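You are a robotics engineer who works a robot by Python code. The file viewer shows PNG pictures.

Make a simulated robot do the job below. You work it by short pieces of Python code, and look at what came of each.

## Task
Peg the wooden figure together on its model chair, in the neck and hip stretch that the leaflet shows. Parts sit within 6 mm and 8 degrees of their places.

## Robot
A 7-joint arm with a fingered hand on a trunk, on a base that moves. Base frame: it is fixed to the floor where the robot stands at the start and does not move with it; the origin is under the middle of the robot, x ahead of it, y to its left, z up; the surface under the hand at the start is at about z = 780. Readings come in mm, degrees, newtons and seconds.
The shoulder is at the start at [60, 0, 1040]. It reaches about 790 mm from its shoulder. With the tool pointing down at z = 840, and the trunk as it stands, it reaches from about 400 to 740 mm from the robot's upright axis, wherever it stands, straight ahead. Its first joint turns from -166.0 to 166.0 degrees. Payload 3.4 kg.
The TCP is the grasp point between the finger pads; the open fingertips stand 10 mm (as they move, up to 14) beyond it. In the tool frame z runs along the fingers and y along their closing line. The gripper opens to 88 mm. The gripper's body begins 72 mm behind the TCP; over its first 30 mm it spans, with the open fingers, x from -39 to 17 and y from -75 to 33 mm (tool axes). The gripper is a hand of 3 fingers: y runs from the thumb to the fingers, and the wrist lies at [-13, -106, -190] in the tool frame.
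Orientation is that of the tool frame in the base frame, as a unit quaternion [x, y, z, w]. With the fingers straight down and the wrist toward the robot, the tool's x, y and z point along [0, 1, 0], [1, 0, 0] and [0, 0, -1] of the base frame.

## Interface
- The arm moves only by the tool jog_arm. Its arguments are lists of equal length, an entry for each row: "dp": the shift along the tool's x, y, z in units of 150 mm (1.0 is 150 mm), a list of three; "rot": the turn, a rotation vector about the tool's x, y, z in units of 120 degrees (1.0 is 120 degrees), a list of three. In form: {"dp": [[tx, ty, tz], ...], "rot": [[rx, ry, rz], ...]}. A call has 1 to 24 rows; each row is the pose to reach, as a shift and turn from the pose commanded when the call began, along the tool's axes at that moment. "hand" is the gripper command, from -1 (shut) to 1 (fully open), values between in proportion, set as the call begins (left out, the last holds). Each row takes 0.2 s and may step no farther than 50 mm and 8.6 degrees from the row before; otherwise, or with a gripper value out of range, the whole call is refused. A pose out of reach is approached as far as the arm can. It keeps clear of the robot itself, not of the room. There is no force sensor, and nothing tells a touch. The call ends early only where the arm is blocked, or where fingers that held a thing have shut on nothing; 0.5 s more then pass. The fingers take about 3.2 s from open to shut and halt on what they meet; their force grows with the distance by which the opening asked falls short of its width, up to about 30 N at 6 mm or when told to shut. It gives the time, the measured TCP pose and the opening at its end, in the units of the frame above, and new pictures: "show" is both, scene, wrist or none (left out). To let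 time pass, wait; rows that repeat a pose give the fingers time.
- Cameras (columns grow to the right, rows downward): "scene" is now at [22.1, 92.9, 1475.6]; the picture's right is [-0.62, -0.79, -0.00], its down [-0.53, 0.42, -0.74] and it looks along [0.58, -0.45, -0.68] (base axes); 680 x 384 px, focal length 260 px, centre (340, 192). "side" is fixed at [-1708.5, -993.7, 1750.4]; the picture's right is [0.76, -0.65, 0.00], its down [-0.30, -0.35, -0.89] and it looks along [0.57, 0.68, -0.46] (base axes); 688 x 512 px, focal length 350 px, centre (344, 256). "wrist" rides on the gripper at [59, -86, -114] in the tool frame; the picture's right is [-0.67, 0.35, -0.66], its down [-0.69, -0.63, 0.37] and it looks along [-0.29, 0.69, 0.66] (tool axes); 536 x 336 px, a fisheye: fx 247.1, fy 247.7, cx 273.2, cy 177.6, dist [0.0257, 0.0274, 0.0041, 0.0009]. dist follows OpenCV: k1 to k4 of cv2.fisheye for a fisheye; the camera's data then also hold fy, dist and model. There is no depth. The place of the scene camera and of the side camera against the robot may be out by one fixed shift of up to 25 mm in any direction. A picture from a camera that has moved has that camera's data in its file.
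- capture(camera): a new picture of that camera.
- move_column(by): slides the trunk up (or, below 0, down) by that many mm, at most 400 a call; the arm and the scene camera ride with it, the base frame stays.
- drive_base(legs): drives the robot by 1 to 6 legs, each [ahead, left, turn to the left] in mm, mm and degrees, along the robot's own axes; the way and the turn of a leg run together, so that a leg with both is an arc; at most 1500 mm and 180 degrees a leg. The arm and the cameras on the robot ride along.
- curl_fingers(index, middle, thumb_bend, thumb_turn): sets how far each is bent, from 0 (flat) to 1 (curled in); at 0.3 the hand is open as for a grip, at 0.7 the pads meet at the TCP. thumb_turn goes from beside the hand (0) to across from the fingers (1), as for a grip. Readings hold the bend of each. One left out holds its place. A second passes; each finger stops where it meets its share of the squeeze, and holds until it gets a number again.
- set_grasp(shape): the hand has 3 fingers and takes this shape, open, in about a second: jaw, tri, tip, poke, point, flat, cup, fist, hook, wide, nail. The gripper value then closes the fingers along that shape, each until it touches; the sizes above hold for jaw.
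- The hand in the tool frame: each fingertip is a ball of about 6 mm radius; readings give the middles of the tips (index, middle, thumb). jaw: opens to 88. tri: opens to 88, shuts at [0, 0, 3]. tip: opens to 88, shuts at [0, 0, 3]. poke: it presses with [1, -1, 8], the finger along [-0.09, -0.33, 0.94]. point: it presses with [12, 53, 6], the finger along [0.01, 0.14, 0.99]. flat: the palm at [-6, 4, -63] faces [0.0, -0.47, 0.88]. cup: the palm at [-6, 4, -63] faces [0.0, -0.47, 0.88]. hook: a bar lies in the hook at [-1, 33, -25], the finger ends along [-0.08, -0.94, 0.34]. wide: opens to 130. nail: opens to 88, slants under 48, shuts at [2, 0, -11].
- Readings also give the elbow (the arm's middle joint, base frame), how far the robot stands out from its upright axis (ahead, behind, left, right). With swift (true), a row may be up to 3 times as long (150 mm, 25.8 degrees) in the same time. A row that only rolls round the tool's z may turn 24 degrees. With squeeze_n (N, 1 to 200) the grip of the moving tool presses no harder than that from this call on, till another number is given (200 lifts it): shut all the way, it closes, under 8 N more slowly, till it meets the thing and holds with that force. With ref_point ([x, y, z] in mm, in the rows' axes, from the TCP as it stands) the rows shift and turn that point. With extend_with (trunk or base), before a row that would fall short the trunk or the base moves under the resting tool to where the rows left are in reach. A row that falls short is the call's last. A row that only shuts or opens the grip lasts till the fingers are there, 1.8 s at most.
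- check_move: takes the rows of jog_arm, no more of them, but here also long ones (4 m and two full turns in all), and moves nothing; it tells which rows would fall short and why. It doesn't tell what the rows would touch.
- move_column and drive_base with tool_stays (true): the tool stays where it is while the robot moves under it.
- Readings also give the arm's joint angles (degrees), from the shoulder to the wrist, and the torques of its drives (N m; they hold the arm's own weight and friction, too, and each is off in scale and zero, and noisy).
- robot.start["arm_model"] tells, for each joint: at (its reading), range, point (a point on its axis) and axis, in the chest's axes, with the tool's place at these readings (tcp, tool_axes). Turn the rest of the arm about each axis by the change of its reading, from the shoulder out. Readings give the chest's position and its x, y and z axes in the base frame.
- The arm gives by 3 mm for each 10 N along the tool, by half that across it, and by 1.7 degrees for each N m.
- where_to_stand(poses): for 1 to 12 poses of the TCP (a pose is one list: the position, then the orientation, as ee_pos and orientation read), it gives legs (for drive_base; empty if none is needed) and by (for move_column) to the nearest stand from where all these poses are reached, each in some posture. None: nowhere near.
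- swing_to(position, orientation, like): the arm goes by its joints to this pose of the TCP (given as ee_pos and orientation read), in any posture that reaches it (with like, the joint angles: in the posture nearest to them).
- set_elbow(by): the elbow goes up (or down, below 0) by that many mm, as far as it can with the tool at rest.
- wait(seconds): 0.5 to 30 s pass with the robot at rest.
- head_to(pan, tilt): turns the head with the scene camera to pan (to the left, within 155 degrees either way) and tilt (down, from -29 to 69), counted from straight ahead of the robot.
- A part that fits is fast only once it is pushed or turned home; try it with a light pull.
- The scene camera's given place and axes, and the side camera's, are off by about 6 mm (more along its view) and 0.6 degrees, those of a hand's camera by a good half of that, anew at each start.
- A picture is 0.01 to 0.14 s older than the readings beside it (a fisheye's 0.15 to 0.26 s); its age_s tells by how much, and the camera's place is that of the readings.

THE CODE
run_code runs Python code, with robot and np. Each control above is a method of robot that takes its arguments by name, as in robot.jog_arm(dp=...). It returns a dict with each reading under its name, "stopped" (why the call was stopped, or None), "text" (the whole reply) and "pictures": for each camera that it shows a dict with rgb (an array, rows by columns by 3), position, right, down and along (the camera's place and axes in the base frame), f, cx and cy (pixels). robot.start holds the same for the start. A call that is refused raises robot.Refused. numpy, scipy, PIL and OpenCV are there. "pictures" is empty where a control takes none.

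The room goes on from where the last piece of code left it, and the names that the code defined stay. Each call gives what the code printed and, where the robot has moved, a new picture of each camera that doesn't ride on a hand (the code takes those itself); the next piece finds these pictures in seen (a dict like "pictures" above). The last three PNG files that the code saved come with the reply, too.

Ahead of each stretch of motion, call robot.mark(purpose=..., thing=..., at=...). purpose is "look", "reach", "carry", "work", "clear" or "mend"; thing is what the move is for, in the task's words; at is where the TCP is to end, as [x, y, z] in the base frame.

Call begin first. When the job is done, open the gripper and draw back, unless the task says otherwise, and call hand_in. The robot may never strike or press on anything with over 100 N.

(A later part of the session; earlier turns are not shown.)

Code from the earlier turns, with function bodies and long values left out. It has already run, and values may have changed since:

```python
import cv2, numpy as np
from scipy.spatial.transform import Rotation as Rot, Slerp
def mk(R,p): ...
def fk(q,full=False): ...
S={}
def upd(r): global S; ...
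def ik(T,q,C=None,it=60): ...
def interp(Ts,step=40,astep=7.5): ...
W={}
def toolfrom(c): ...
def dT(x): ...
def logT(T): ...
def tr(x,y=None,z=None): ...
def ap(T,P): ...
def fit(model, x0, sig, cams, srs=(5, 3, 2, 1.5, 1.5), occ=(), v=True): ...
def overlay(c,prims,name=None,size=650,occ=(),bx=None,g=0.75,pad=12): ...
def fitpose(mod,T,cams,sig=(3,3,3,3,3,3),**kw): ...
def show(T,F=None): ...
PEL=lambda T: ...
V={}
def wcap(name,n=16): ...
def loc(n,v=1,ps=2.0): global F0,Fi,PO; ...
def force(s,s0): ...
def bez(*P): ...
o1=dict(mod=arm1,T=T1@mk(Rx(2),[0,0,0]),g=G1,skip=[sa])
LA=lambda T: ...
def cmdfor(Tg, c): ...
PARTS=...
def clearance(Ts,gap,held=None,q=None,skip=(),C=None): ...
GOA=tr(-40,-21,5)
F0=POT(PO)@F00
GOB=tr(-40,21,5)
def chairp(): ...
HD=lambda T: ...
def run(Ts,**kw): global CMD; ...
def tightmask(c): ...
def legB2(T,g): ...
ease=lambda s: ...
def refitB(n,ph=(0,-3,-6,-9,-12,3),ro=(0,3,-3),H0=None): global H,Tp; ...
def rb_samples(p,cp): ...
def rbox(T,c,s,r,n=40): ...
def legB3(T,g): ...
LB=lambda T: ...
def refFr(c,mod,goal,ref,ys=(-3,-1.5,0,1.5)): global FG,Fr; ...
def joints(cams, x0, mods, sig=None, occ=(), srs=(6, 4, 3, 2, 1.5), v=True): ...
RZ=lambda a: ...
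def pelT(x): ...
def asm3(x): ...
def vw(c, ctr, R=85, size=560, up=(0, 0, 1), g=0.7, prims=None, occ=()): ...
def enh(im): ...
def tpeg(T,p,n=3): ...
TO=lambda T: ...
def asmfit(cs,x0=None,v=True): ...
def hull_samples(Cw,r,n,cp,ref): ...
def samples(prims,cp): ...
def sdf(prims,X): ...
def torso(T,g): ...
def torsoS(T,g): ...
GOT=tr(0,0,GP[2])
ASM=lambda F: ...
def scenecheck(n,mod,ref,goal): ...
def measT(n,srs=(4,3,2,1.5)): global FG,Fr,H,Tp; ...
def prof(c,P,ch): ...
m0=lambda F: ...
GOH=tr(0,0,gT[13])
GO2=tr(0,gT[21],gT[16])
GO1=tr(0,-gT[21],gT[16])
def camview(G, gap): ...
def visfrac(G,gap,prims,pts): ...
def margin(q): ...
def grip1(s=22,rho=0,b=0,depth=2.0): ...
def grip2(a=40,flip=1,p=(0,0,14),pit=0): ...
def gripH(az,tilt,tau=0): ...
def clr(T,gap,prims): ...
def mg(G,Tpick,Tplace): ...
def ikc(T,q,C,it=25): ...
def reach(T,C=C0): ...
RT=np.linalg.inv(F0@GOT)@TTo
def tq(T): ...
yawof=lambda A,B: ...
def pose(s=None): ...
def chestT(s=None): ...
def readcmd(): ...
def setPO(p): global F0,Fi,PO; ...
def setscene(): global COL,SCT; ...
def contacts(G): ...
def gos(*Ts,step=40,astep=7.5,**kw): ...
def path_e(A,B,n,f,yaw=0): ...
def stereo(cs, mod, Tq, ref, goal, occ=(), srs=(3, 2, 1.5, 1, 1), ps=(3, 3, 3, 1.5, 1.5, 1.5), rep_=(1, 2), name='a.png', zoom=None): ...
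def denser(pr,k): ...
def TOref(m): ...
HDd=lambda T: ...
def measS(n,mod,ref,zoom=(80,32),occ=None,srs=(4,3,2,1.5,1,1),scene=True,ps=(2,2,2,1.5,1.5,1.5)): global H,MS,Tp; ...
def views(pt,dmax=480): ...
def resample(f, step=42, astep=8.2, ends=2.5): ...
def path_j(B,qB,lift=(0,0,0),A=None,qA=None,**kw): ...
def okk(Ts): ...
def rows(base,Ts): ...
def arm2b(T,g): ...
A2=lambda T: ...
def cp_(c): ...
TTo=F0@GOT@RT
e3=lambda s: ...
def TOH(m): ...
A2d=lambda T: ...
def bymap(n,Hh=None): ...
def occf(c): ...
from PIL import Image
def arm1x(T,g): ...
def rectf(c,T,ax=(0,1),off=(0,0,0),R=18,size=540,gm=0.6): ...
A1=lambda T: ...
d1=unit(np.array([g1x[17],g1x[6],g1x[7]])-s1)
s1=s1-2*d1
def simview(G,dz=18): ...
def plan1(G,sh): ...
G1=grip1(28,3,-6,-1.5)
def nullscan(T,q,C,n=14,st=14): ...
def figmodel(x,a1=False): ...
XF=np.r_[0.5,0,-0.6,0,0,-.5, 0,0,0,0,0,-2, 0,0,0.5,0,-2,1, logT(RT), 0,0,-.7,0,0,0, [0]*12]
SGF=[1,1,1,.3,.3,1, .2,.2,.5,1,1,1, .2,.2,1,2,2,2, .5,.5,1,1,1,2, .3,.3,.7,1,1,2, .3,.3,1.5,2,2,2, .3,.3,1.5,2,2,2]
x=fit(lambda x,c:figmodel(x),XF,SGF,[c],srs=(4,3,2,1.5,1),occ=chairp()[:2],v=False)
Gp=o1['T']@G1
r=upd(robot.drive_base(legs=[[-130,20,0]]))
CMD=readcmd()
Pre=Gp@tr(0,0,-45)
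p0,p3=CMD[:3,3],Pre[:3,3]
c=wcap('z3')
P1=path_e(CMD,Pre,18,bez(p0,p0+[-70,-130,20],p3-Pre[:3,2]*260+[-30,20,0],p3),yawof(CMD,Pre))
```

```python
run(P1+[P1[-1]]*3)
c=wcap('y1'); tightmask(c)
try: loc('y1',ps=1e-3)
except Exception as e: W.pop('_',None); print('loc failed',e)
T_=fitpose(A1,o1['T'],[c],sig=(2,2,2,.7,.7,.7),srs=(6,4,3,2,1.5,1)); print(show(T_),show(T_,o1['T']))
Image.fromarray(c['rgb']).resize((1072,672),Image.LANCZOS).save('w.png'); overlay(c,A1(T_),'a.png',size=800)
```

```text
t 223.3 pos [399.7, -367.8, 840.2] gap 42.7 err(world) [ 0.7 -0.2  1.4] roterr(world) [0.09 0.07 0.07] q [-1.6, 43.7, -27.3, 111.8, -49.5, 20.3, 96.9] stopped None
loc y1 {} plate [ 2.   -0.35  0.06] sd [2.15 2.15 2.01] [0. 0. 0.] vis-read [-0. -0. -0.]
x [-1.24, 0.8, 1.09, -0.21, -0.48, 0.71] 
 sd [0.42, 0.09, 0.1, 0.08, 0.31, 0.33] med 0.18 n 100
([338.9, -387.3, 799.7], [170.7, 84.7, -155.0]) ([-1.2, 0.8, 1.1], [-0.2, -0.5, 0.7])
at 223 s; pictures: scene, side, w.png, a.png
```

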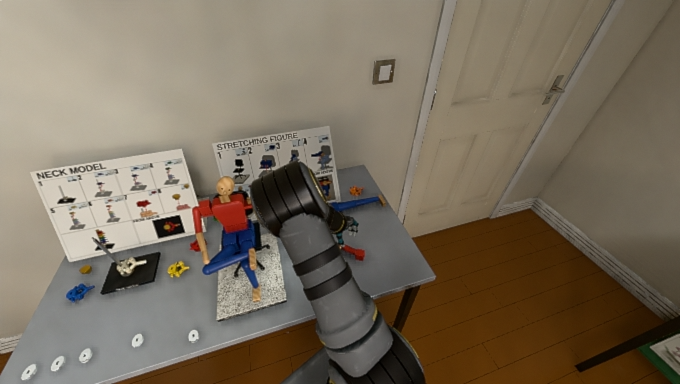

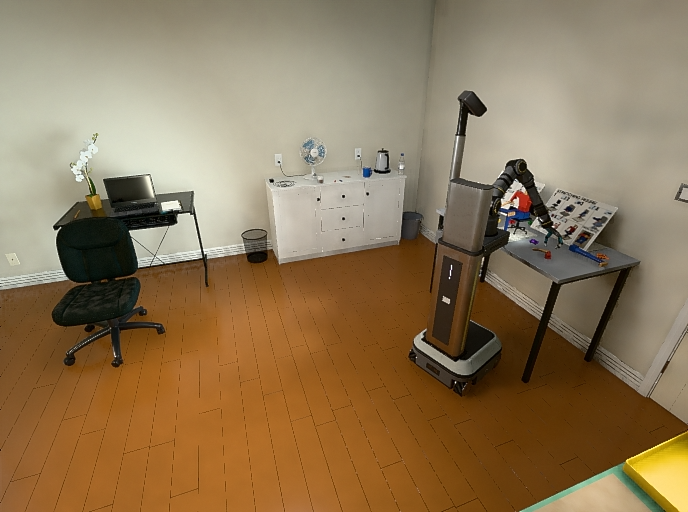

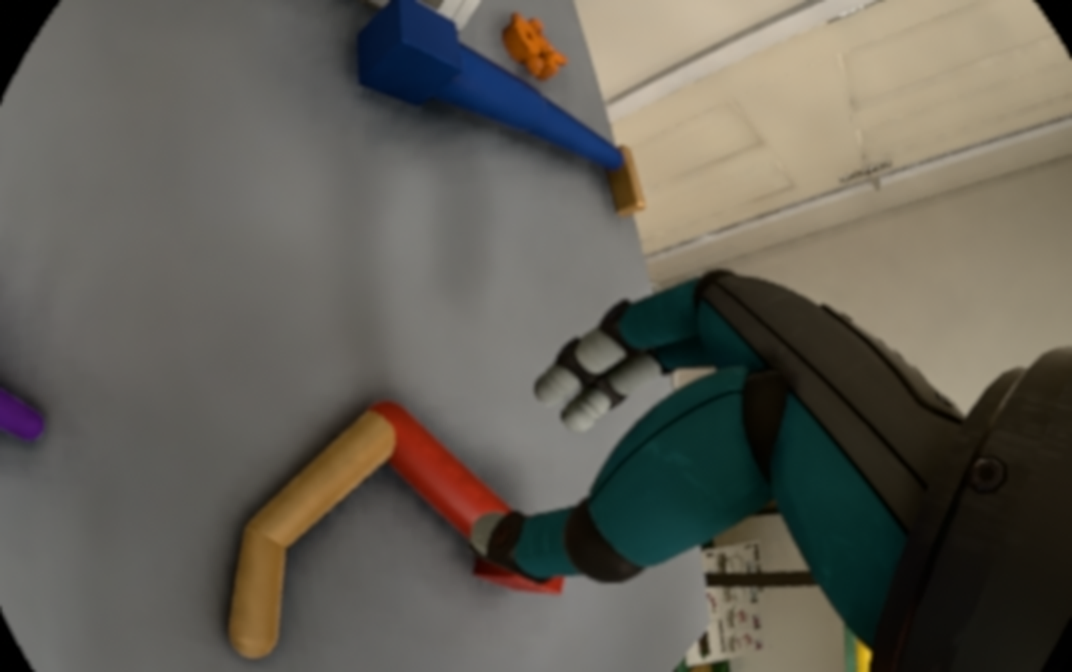

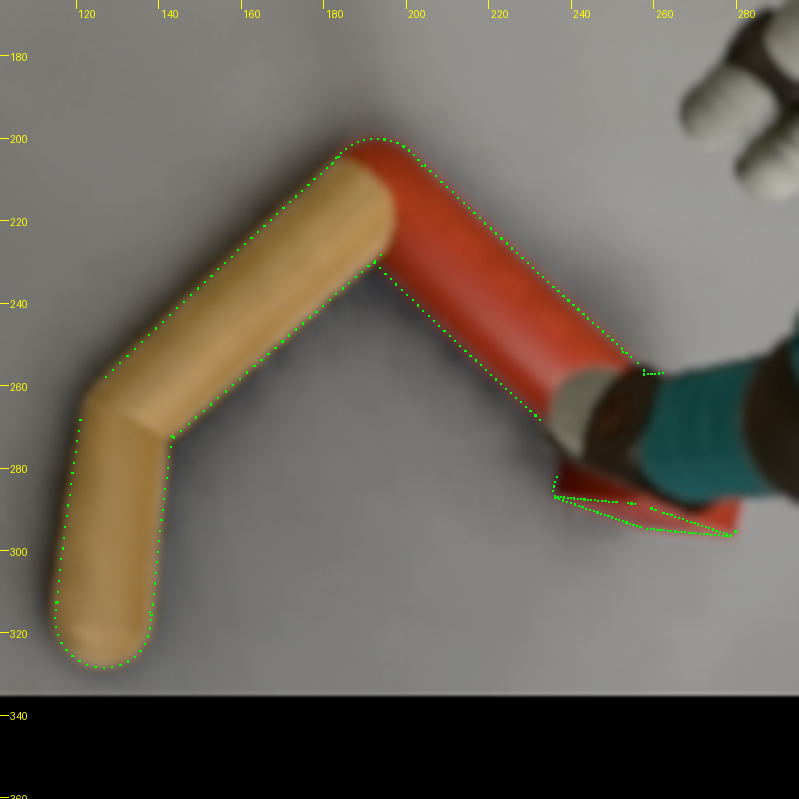

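```python
T1a=T_.copy(); Gp=T1a@G1; SF=dict(S)
Cg=cmdfor(Gp,c); Cg[2,3]+=0.5; print(show(Cg),show(Gp))
L=interp([CMD,Cg],step=5,astep=5); idx=[int(round(f*(len(L)-1))) for f in(.12,.35,.6,.8,.93,1)]
run([L[i] for i in idx]+[Cg]*3)
c=wcap('y2'); tightmask(c)
T_=fitpose(A1,T1a,[c],sig=(2,2,2,.5,.5,.5),srs=(6,4,3,2,1.5,1)); print(show(T_),show(T_,T1a),force(S,SF))
Hh=np.linalg.inv(toolfrom(c))@T_; print('axis pts in tool',np.round(ap(Hh,[s1+s*d1 for s in(21,28,35)]),1),S['fingertips'])
Image.fromarray(c['rgb']).resize((1072,672),Image.LANCZOS).save('w.png'); overlay(c,A1(T_),'a.png',size=800)
```

```text
([390.7, -367.3, 795.0], [-177.6, 10.1, 19.0]) ([391.4, -367.5, 796.0], [-177.5, 10.1, 19.1])
t 225.1 pos [391.7, -366.8, 795.9] gap 42.7 err(world) [1.  0.5 0.9] roterr(world) [-0.09  0.1   0.05] q [-3.8, 52.7, -30.0, 110.4, -49.9, 13.9, 102.6] stopped None
x [-0.58, 0.32, 0.77, 0.18, -0.09, 0.17] 
 sd [0.44, 0.24, 0.13, 0.16, 0.28, 0.36] med 0.17 n 65
([339.4, -386.6, 800.2], [168.8, 84.8, -157.0]) ([-0.6, 0.3, 0.8], [0.2, -0.1, 0.2]) [ 1.2  0.4 -0.9]
axis pts in tool [[-6.9  0.2  1.6]
 [ 0.1  0.2  0.9]
 [ 7.1  0.2  0.1]] [[5.1, 27.9, 2.3], [-9.0, 26.9, 3.4], [-0.6, -27.8, 3.2]]
at 225 s; pictures: scene, side, w.png, a.png
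```

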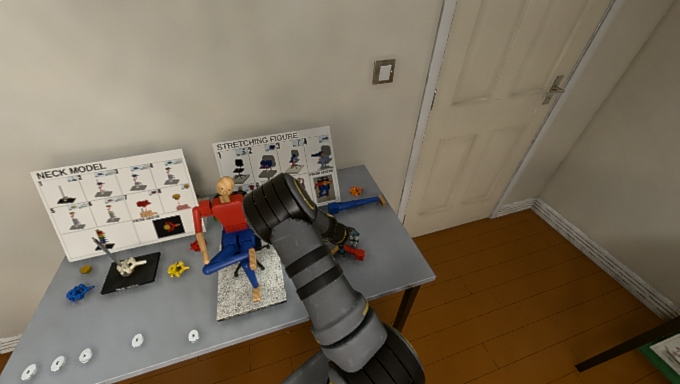

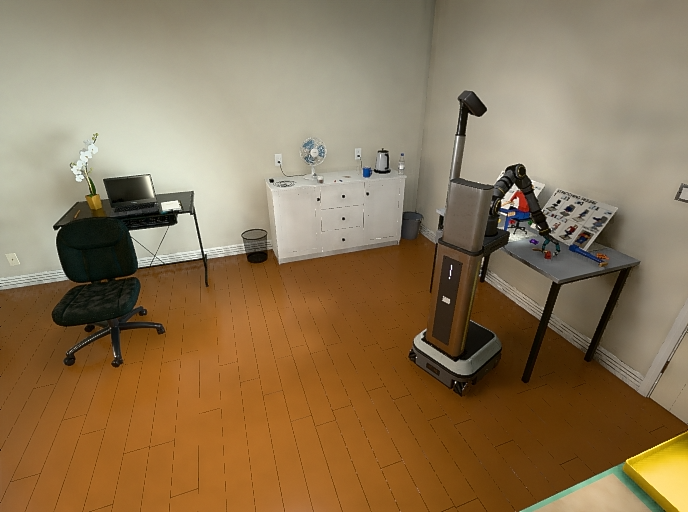

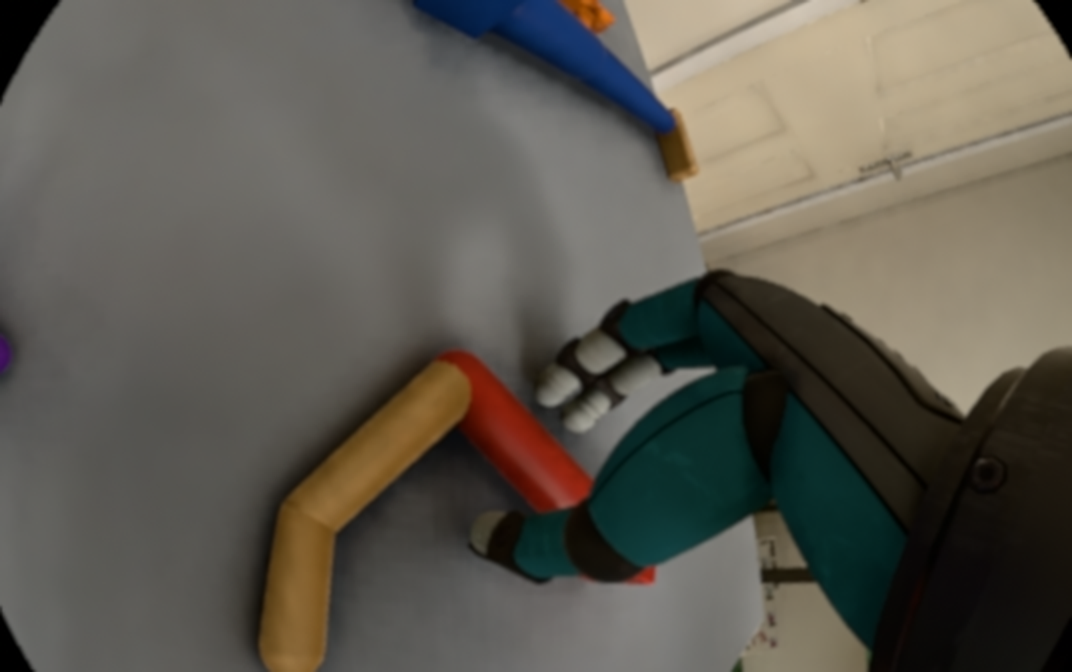

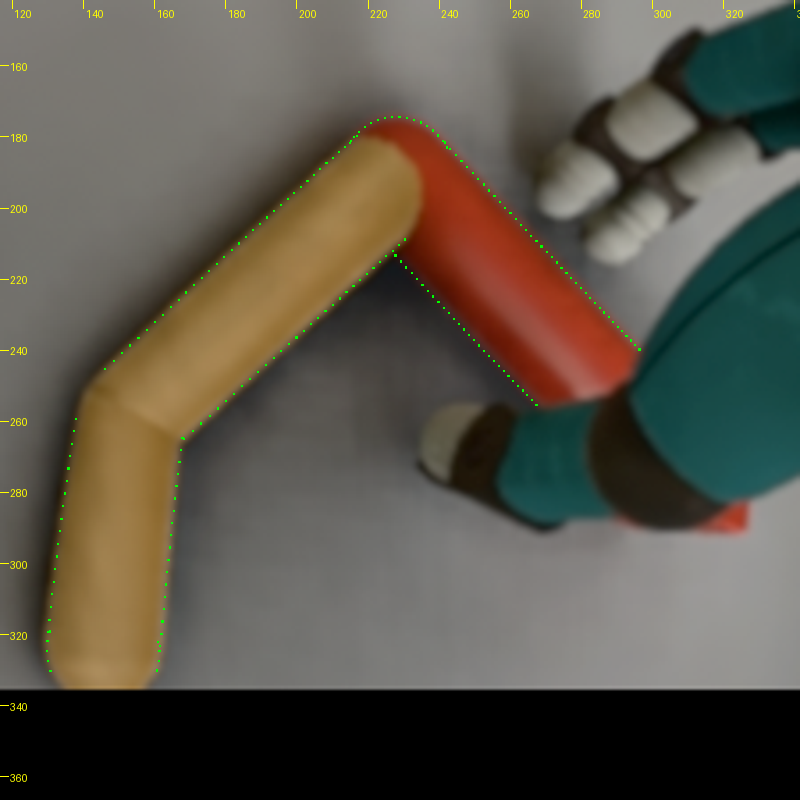

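```python
A_=tr(0,0,1.8)@CMD
run([A_]*5,hand=-1,squeeze_n=14)
print(S['fingertips'])
c=wcap('y3'); tightmask(c)
T1b=T_.copy()
T_=fitpose(A1,T1b,[c],sig=(2,2,2,3,3,3),srs=(6,4,3,2,1.5,1)); print(show(T_),show(T_,T1b),force(S,SF))
H=np.linalg.inv(toolfrom(c))@T_; print('axis pts in tool',np.round(ap(H,[s1+s*d1 for s in(21,28,35)]),1))
Image.fromarray(c['rgb']).resize((1072,672),Image.LANCZOS).save('w.png'); overlay(c,A1(T_),'a.png',size=800)
```

```text
t 226.7 pos [391.9, -368.9, 798.3] gap 14.6 err(world) [ 1.2 -1.6  1.5] roterr(world) [-0.11  0.22  0.05] q [-3.5, 52.3, -29.7, 110.4, -49.9, 14.2, 102.2] stopped None
[[4.8, 12.6, 2.6], [-8.2, 13.4, 3.3], [-0.2, -14.1, 2.1]]
x [-0.1, 0.11, -1.01, 0.15, -0.1, -0.67] 
 sd [0.16, 0.08, 0.14, 0.1, 0.17, 0.25] med 0.15 n 92
([338.6, -387.0, 800.4], [176.3, 85.0, -149.7]) ([-0.1, 0.1, -1.0], [0.2, -0.1, -0.7]) [0.8 0.5 0.3]
axis pts in tool [[-7.  -1.5  3.7]
 [-0.  -1.5  2.9]
 [ 6.9 -1.5  2.1]]
at 227 s; pictures: scene, side, w.png, a.png
```

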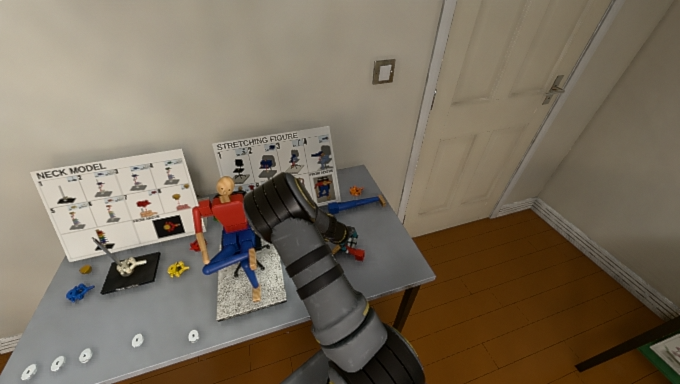

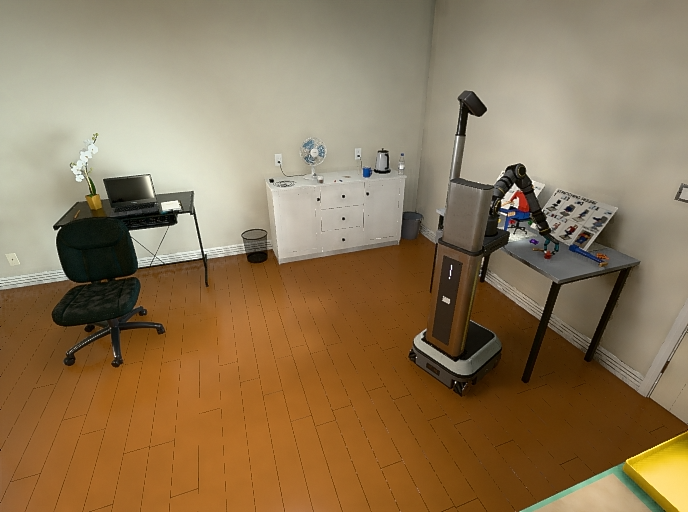

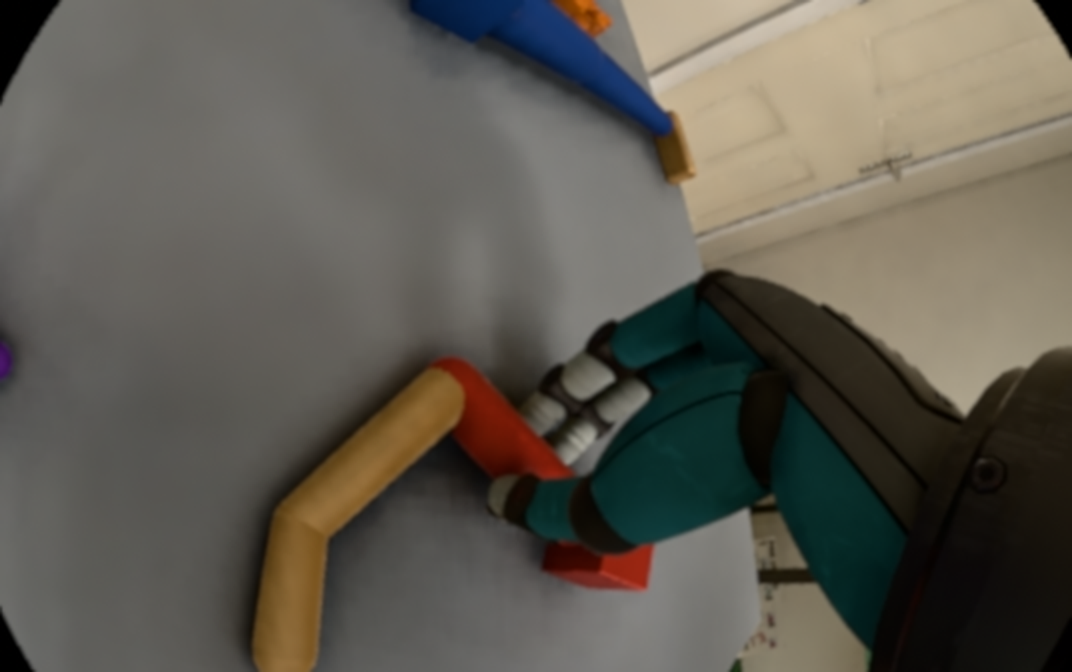

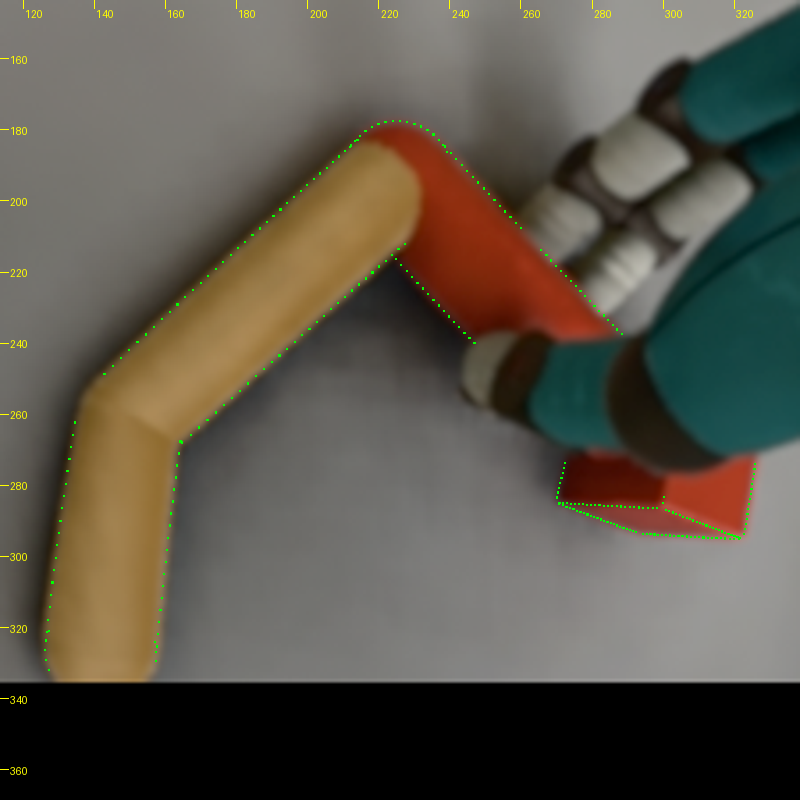

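```python
PARTS.pop('arm1',None)
x=fit(lambda x,c:figmodel(x),XF,SGF,[V['z2'],V['z3']],srs=(4,3,2,1.5,1),occ=chairp()[:2],v=False); print(np.round(x.reshape(-1,6),1)); XF2=x.copy()
Tt2=F0@dT(x[:6])@GOT@dT(x[18:24]); print('torso now vs TTo',show(Tt2,TTo),'peg',show(Tt2@GO1,TTo@GO1),'head',show(Tt2@GOH@dT(x[24:30]),TTo@GOH))
overlay(V['z3'],figmodel(x),'a.png',size=1000,bx=(60,90,300,300))
FG=TTo@GO1; Hi=np.linalg.inv(H)
Pl=FG@tr(0,-8,30)@Hi; qB,e=ik(Pl,[-17,28,5,111,86,-72,58]); print(np.round(qB),e)
Up=tr(0,0,40)@CMD
Pj_=path_j(Pl,qB,lift=F0[:3,:3]@[0,-35,25],A=Up)
okk([Up]+Pj_); clearance([Up]+Pj_,18,held=lambda T:A1(T@H))
```

```text
[[ 0.8 -0.5 -0.   0.1  0.2  0.2]
 [-0.3  0.1 -1.   0.1 -1.4 -2.4]
 [-0.2 -0.2  0.7  0.3 -3.5 -0.3]
 [ 0.3  0.5 -0.   0.6 -0.7 -0.4]
 [ 0.2  0.2 -0.2 -0.7  0.5 -2.5]
 [ 0.  -0.3  0.4 -2.8 -2.5 -0.9]
 [ 0.   0.   0.   0.   0.   0. ]]
torso now vs TTo ([1.4, -0.3, -0.8], [0.3, -0.8, 0.3]) peg ([0.5, -0.8, -1.1], [0.3, -0.8, 0.3]) head ([0.1, -0.7, -1.0], [-0.4, -0.3, -2.2])
[-14.  21.   4. 115.  85. -69.  54.] 5.975152210129377e-05
19 every row is in reach
0 [ 391 -367  837] [ -2  43 -28 114 -50  18  97]  hand0-table 44 | arm12-torso 109 | part69-table 41
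1 [ 398 -360  837] [ -1  42 -27 114 -49  17  97]  hand0-table 45 | arm12-torso 108 | part35-table 40
2 [ 413 -344  839] [  0  41 -25 114 -47  15  97]  hand0-table 46 | arm12-torso 107 | part25-table 38
3 [ 437 -321  845] [  2  38 -21 114 -45  11  97]  hand1-table 51 | arm12-torso 104 | part25-table 38
4 [ 464 -297  856] [  4  36 -18 115 -42   7  98]  hand2-spare 60 | arm13-torso 96 | part25-table 42
5 [ 490 -273  872] [  4  34 -17 115 -40   2 100]  hand21-torso 54 | arm13-torso 88 | part39-spare 49
6 [ 515 -251  891] [  1  33 -18 115 -37  -3 103]  hand21-torso 44 | arm13-torso 80 | part90-chair 34
7 [ 539 -231  915] [ -4  32 -21 116 -33  -9 106]  hand21-torso 39 | arm13-torso 70 | part90-pelvis 23
8 [ 561 -214  942] [-10  31 -26 116 -26 -14 107]  hand19-torso 33 | arm13-torso 73 | part90-torso 11
9 [ 579 -200  971] [-17  31 -30 117 -17 -19 106]  hand12-torso 21 | arm13-torso 78 | part90-torso -13
10 [ 594 -190 1001] [-24  31 -35 117  -6 -23 104]  hand12-torso 1 | arm13-torso 81 | part90-torso -11
11 [ 604 -182 1031] [-31  31 -41 117   6 -26 102]  hand12-torso 0 | arm13-head 85 | part59-chair 3
12 [ 608 -178 1058] [-40  32 -47 118  20 -28  98]  hand15-torso 10 | arm13-head 80 | part59-chair -5
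13 [ 606 -176 1082] [-48  34 -53 118  36 -28  93]  hand12-head 11 | arm13-head 77 | part14-chair -3
14 [ 598 -176 1099] [-57  37 -59 117  54 -28  86]  hand12-head 5 | arm13-head 80 | part14-chair 13
15 [ 584 -175 1110] [-65  40 -65 117  77 -29  73]  hand12-head 5 | arm13-head 86 | part10-torso 16
16 [ 566 -171 1113] [-69  39 -64 116  96 -34  60]  hand12-head 8 | arm13-head 97 | part11-torso 15
17 [ 551 -168 1112] [-70  38 -62 115 105 -40  53]  hand11-head 11 | arm13-head 106 | part14-torso 15
18 [ 544 -165 1110] [-70  37 -61 115 108 -43  50]  hand11-head 13 | arm13-head 110 | part24-torso 15
at 227 s; pictures: scene, side, a.png
```

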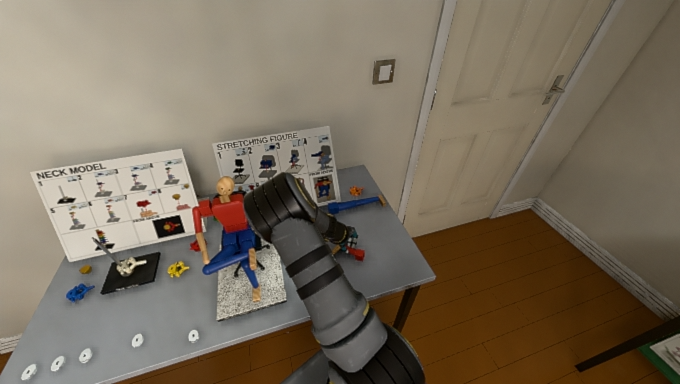

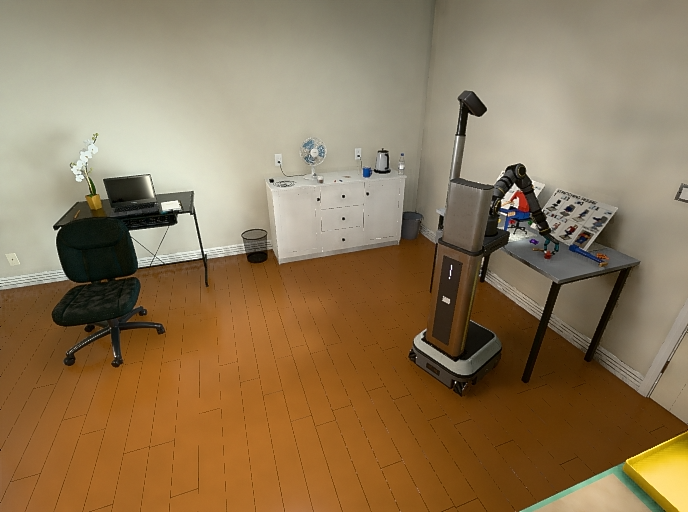

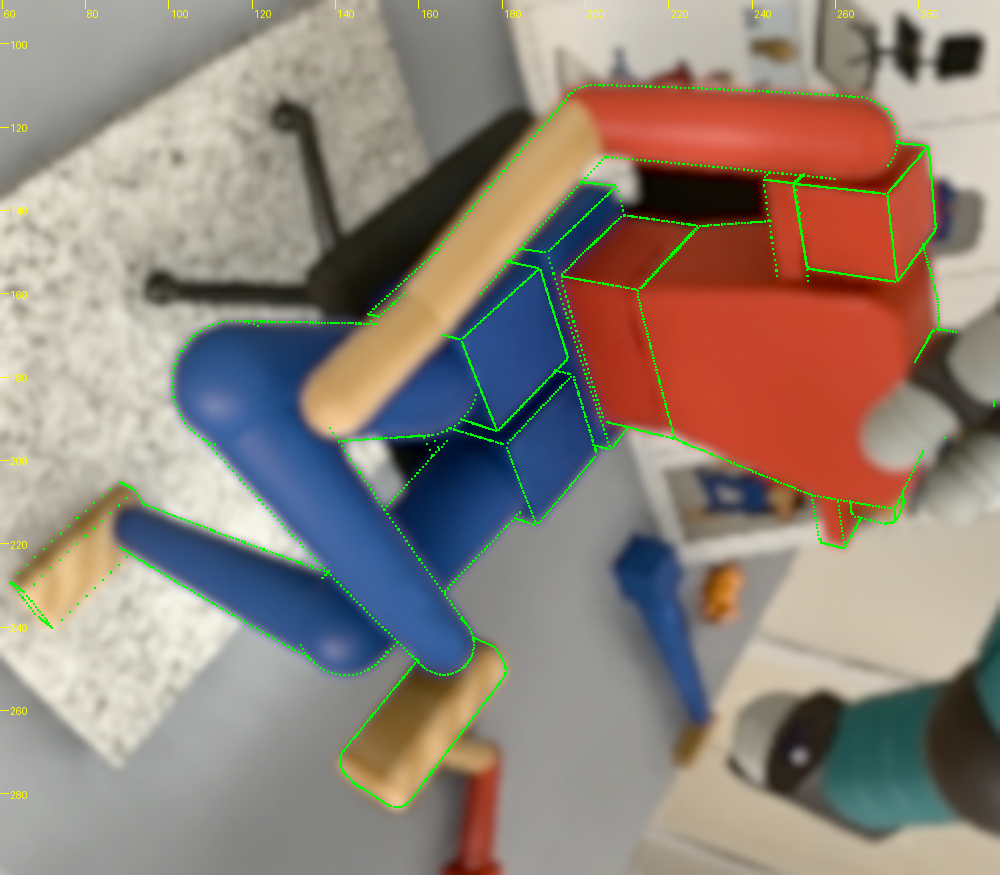

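```python
Cc=chestT(); qA,_=ik(CMD,np.array(S['joint angles']))
Pl=FG@tr(0,-3,30)@Hi; qB,e=ik(Pl,[-17,28,5,111,86,-72,58])
wr=np.array([-13,-106,-190.]); w0,w3=ap(CMD,wr),ap(Pl,wr); print(w0,w3)
fw=bez(w0,w0+[0,0,110],w3+F0[:3,:3]@[-30,-260,10],w3)
def fC(s):
    a=np.clip((s-0.04)/0.86,0,1); a=0.5*a+0.5*(3*a*a-2*a**3)
    R=(Cc@fk(qA+(qB-qA)*a))[:3,:3]
    return mk(R,fw(s)-R@wr)
Pc=resample(fC,step=36,astep=7.5,ends=3); Pc[-1]=Pl
okk(Pc); clearance(Pc,18,held=lambda T:A1(T@H))
```

```text
[ 378.752 -267.61   990.305] [ 396.878   -4.527 1141.695]
23 every row is in reach
0 [ 390 -367  806] [ -4  50 -30 112 -50  15 102]  hand0-table 14 | arm12-torso 106 | part69-table 10
1 [ 397 -360  816] [ -2  47 -28 113 -49  14 100]  hand0-table 24 | arm12-torso 107 | part35-table 19
2 [ 409 -346  827] [  0  43 -26 115 -48  12  99]  hand0-table 34 | arm12-torso 109 | part25-table 25
3 [ 425 -329  839] [  3  39 -23 116 -46   8  99]  hand1-table 45 | arm12-torso 114 | part25-table 31
4 [ 442 -312  853] [  5  35 -20 118 -45   4  99]  hand1-table 58 | arm12-torso 117 | part25-table 39
5 [ 459 -297  870] [  7  32 -18 119 -43   0 100]  hand1-table 73 | arm13-torso 116 | part25-table 50
6 [ 476 -283  888] [  7  30 -17 121 -42  -5 102]  hand21-torso 81 | arm13-torso 117 | part25-table 64
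7 [ 492 -271  910] [  6  28 -18 122 -39 -11 103]  hand21-torso 84 | arm13-torso 117 | part90-chair 68
8 [ 507 -262  933] [  4  26 -20 124 -35 -16 103]  hand19-torso 88 | arm13-torso 116 | part86-torso 49
9 [ 519 -255  958] [  1  24 -22 125 -29 -21 103]  hand19-torso 92 | arm13-torso 114 | part90-torso 34
10 [ 530 -251  985] [ -2  22 -23 127 -23 -25 102]  hand11-torso 80 | arm13-torso 111 | part90-torso 22
11 [ 538 -249 1012] [ -4  20 -25 128 -15 -29 100]  hand2-torso 71 | arm13-torso 119 | part90-torso 26
12 [ 542 -251 1038] [ -7  18 -27 129  -7 -32  98]  hand2-torso 72 | arm13-torso 126 | part90-torso 33
13 [ 544 -254 1062] [-11  16 -28 130   3 -35  94]  hand2-torso 82 | arm13-torso 133 | part90-head 49
14 [ 541 -259 1083] [-14  14 -29 131  14 -38  90]  hand16-torso 94 | arm13-torso 133 | part90-head 52
15 [ 536 -263 1100] [-18  13 -30 132  26 -41  84]  hand16-torso 88 | arm13-torso 140 | part90-head 58
16 [ 528 -265 1111] [-21  11 -30 132  40 -45  78]  hand16-torso 92 | arm13-head 142 | part90-head 64
17 [ 520 -260 1116] [-25  11 -28 131  55 -49  71]  hand15-torso 84 | arm13-head 133 | part90-head 64
18 [ 514 -242 1114] [-29  13 -26 128  72 -54  63]  hand13-torso 69 | arm13-head 121 | part90-head 54
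19 [ 522 -210 1112] [-33  16 -22 123  83 -59  58]  hand12-head 55 | arm13-head 113 | part90-head 32
20 [ 533 -185 1111] [-34  19 -21 119  87 -61  56]  hand12-head 33 | arm13-head 111 | part14-torso 17
21 [ 541 -169 1111] [-35  21 -19 116  90 -62  55]  hand11-head 17 | arm13-head 111 | part24-torso 15
22 [ 546 -161 1110] [-35  22 -19 114  91 -63  54]  hand11-head 9 | arm13-head 111 | part13-torso 11
at 227 s; pictures: scene, side
```

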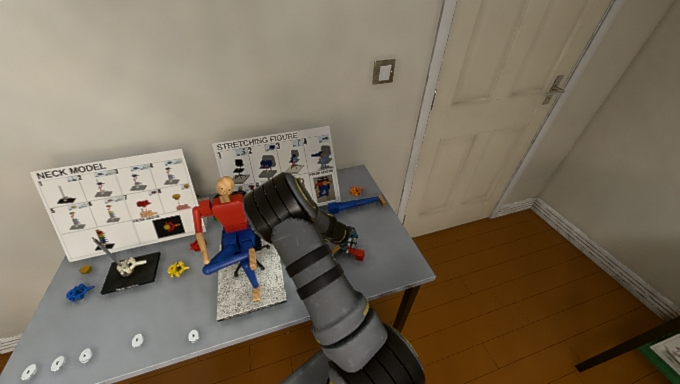

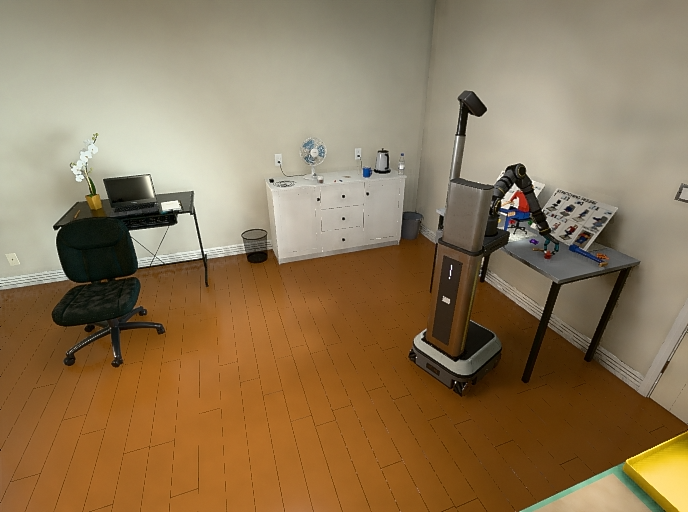

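```python
Pl=FG@tr(0,-12,32)@Hi; qB,e=ik(Pl,[-17,28,5,111,86,-72,58]); w3=ap(Pl,wr)
fw=bez(w0,w0+[0,-20,170],w3+F0[:3,:3]@[-25,-285,10],w3)
def fC(s):
    a=np.clip((s-0.06)/0.84,0,1); a=0.4*a+0.6*(3*a*a-2*a**3)
    R=(Cc@fk(qA+(qB-qA)*a))[:3,:3]
    return mk(R,fw(s)-R@wr)
Pc=resample(fC,step=34,astep=7.8,ends=3); Pc[-1]=Pl
okk(Pc); clearance(Pc,18,held=lambda T:A1(T@H))
print(max(np.linalg.norm(a[:3,3]-b[:3,3]) for a,b in zip([CMD]+Pc,Pc)),max(np.degrees(Rot.from_matrix(a[:3,:3].T@b[:3,:3]).magnitude()) for a,b in zip([CMD]+Pc,Pc)))
```

```text
23 every row is in reach
0 [ 391 -368  806] [ -4  50 -30 112 -50  15 102]  hand0-table 13 | arm11-torso 105 | part69-table 10
1 [ 390 -370  823] [ -2  46 -29 113 -50  16  99]  hand0-table 31 | arm12-torso 110 | part69-table 28
2 [ 400 -360  844] [  1  40 -26 115 -48  16  95]  hand0-table 52 | arm12-torso 119 | part50-table 46
3 [ 415 -345  862] [  6  34 -21 116 -45  14  92]  hand1-table 69 | arm13-torso 127 | part25-table 57
4 [ 432 -329  879] [ 11  30 -16 118 -42  10  90]  hand1-table 84 | arm13-torso 133 | part25-table 67
5 [ 450 -314  896] [ 16  27 -10 119 -38   7  89]  hand21-torso 99 | arm13-torso 136 | part25-table 78
6 [ 468 -300  915] [ 21  24  -4 121 -35   3  88]  hand21-torso 103 | arm13-torso 138 | part90-torso 89
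7 [ 484 -289  936] [ 26  22   1 122 -33  -2  89]  hand21-torso 107 | arm13-torso 140 | part90-torso 74
8 [ 500 -280  960] [ 29  20   4 123 -31  -7  91]  hand19-torso 112 | arm13-torso 140 | part90-torso 62
9 [ 514 -273  985] [ 28  18   4 124 -28 -12  93]  hand11-torso 106 | arm13-torso 139 | part90-torso 47
10 [ 525 -270 1011] [ 26  16   2 126 -22 -18  93]  hand2-torso 96 | arm13-torso 136 | part90-torso 45
11 [ 533 -270 1037] [ 24  14   1 127 -15 -23  92]  hand2-torso 93 | arm13-torso 132 | part90-torso 53
12 [ 538 -272 1062] [ 21  12   0 128  -7 -27  90]  hand2-torso 99 | arm13-torso 130 | part90-torso 60
13 [ 539 -277 1084] [ 19  11  -1 130   3 -32  87]  hand2-torso 112 | arm13-torso 136 | part90-head 69
14 [ 536 -282 1103] [ 16   9  -2 131  15 -36  82]  hand17-torso 118 | arm13-torso 143 | part90-head 75
15 [ 529 -287 1116] [ 13   8  -1 132  28 -41  77]  hand16-torso 111 | arm13-torso 142 | part90-head 82
16 [ 520 -287 1123] [ 10   8   0 132  42 -46  72]  hand16-torso 99 | arm13-torso 148 | part90-head 86
17 [ 511 -277 1123] [  6   8   2 132  57 -52  65]  hand15-torso 99 | arm13-head 136 | part90-head 82
18 [ 510 -248 1117] [  1  11   6 128  72 -60  59]  hand13-torso 75 | arm13-head 120 | part90-head 60
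19 [ 520 -217 1114] [ -2  14   9 124  78 -65  57]  hand12-head 61 | arm13-head 113 | part90-head 37
20 [ 531 -193 1113] [ -4  17  10 120  81 -68  55]  hand12-head 39 | arm13-head 110 | part14-torso 26
21 [ 538 -177 1113] [ -6  19  11 117  82 -70  54]  hand11-head 24 | arm13-head 110 | part24-torso 17
22 [ 542 -169 1112] [ -7  21  12 115  83 -71  54]  hand11-head 17 | arm13-head 110 | part24-torso 17
32.6117133016393 7.609713672893892
at 227 s; pictures: scene, side
```

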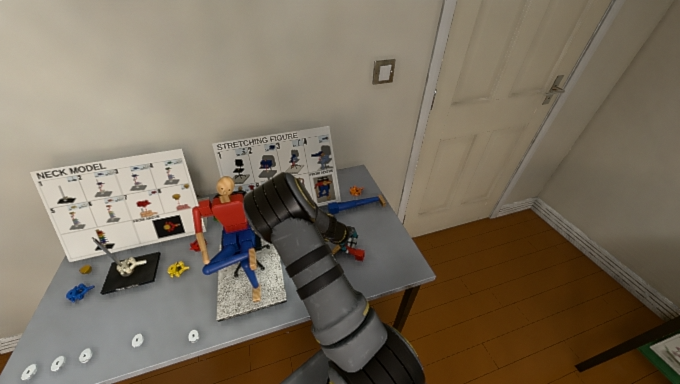

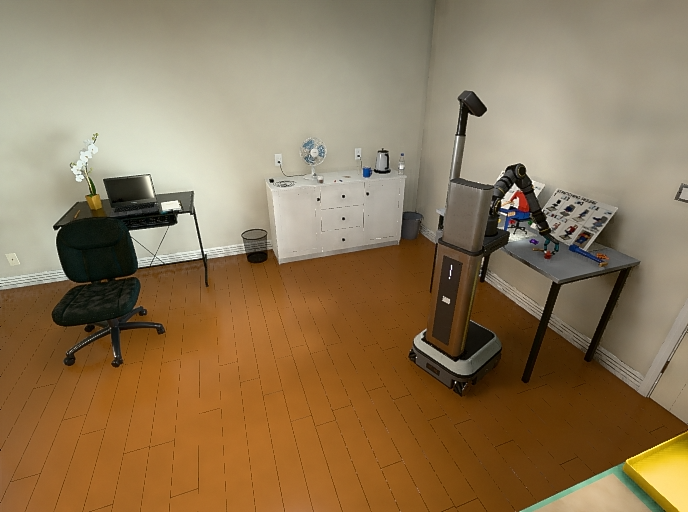

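```python
Pl=FG@tr(0,-20,32)@Hi; qB,e=ik(Pl,[-17,28,5,111,86,-72,58]); w3=ap(Pl,wr)
fw=bez(w0,w0+[0,-20,170],w3+F0[:3,:3]@[-25,-275,10],w3)
Pc=resample(fC,step=34,astep=7.8,ends=3); Pc[-1]=Pl
assert okk(Pc)
robot.mark(purpose='carry',thing='the raised arm of the figure',at=(FG@Hi)[:3,3].round(1).tolist())
run(Pc+[Pl]*(24-len(Pc)))
SF=dict(S); print(S['fingertips'])
c=wcap('y4'); Image.fromarray(c['rgb']).resize((1072,672),Image.LANCZOS).save('w.png')
```

```text
23 every row is in reach
t 231.8 pos [540.2, -175.8, 1110.7] gap 13.6 err(world) [ 0.7  0.6 -1.5] roterr(world) [-0.08 -0.08 -0.01] q [-6.9, 20.1, 10.4, 116.6, 82.3, -69.5, 54.7] stopped None
[[6.5, 10.7, 3.1], [-7.8, 11.9, 3.6], [1.4, -12.9, 2.0]]
at 232 s; pictures: scene, side, w.png
```

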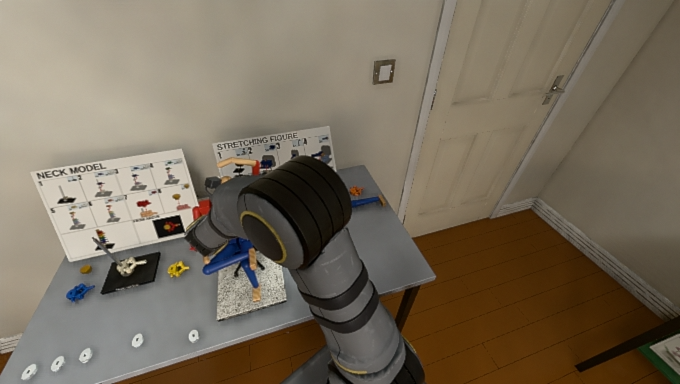

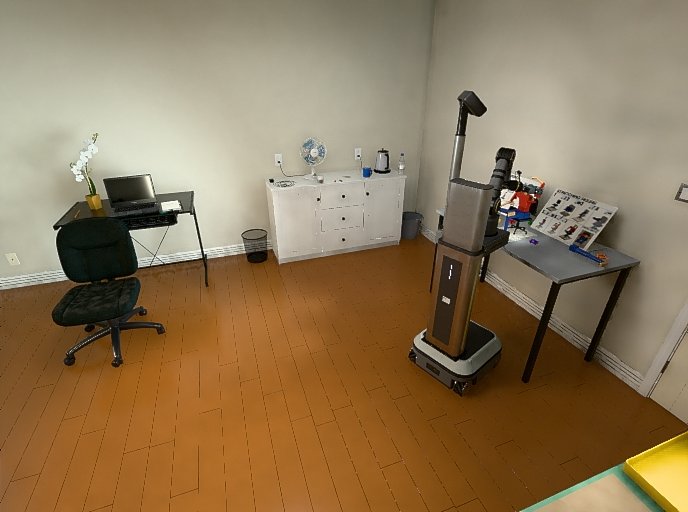

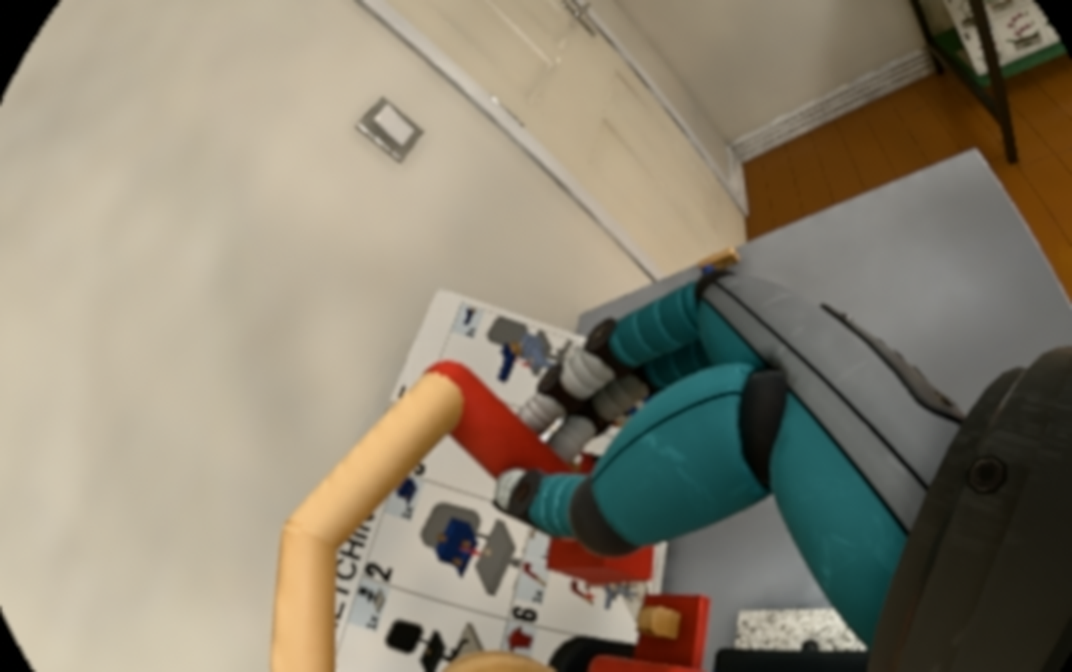

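```python
H3=H.copy(); tightmask(c); loc('y4',ps=1e-3)
best=[]
for a in(-12,-6,0,6,12):
    Tq=toolfrom(c)@H3@tr(s1)@mk(Rot.from_rotvec(d1*np.radians(a)).as_matrix(),[0,0,0])@tr(-s1)
    T_=fitpose(A1,Tq,[c],sig=(2,2,2,3,3,5),srs=(8,6,4,3,2,1.5,1)); Hh=np.linalg.inv(toolfrom(c))@T_
    print(a,'in goal',show(T_,FG),'vs before',show(Hh,H3),np.round(ap(Hh,s1+28*d1),1)); best.append(T_)
T_=best[2]
overlay(c,A1(T_)+TOH(np.eye(4)),'a.png',size=1300,bx=(120,170,380,336))
vw(c,ap(FG,[0,-10,20]),R=45,size=800).save('b.png')
```

```text
loc y4 {'plate': (9, 0.07), 'L1': (66, 0.05)} plate [ 2.   -0.35  0.06] sd [1.72 1.32 0.78] [0. 0. 0.] vis-read [ 1.  -1.2  1.7]
x [-1.65, -1.19, 0.43, -3.58, -3.48, 2.8] 
 sd [0.32, 0.09, 0.34, 0.17, 0.27, 0.43] med 0.18 n 51
-12 in goal ([-0.0, -20.5, 32.8], [-3.5, -0.6, -8.8]) vs before ([-2.2, -0.6, 0.6], [-3.6, -0.2, -8.7]) [ 0.1 -5.  -0.7]
x [-1.72, -0.93, 0.23, -3.47, -1.55, -2.68] 
 sd [0.35, 0.1, 0.38, 0.19, 0.27, 0.45] med 0.2 n 54
-6 in goal ([0.2, -20.5, 32.5], [-3.4, -0.4, -8.5]) vs before ([-2.0, -0.6, 0.3], [-3.5, -0.0, -8.4]) [-0.1 -4.7 -0.3]
x [0.71, -3.27, -1.66, -2.61, 0.49, 2.31] 
 sd [0.2, 0.1, 0.18, 0.13, 0.19, 0.29] med 0.22 n 83
0 in goal ([2.9, -23.2, 30.6], [-2.6, 0.2, 2.2]) vs before ([0.7, -3.3, -1.7], [-2.6, 0.5, 2.3]) [-0.7 -0.4  4.6]
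x [0.14, -3.18, -1.61, -2.45, 2.18, -3.39] 
 sd [0.19, 0.11, 0.18, 0.14, 0.19, 0.29] med 0.24 n 82
6 in goal ([2.9, -23.2, 30.6], [-2.6, 0.1, 2.2]) vs before ([0.7, -3.3, -1.6], [-2.6, 0.5, 2.3]) [-0.7 -0.4  4.6]
x [-0.41, -3.04, -1.6, -2.25, 3.9, -9.07] 
 sd [0.18, 0.11, 0.18, 0.14, 0.18, 0.3] med 0.24 n 83
12 in goal ([2.9, -23.2, 30.6], [-2.6, 0.1, 2.3]) vs before ([0.7, -3.3, -1.6], [-2.6, 0.5, 2.4]) [-0.7 -0.4  4.6]
at 232 s; pictures: a.png, b.png
```

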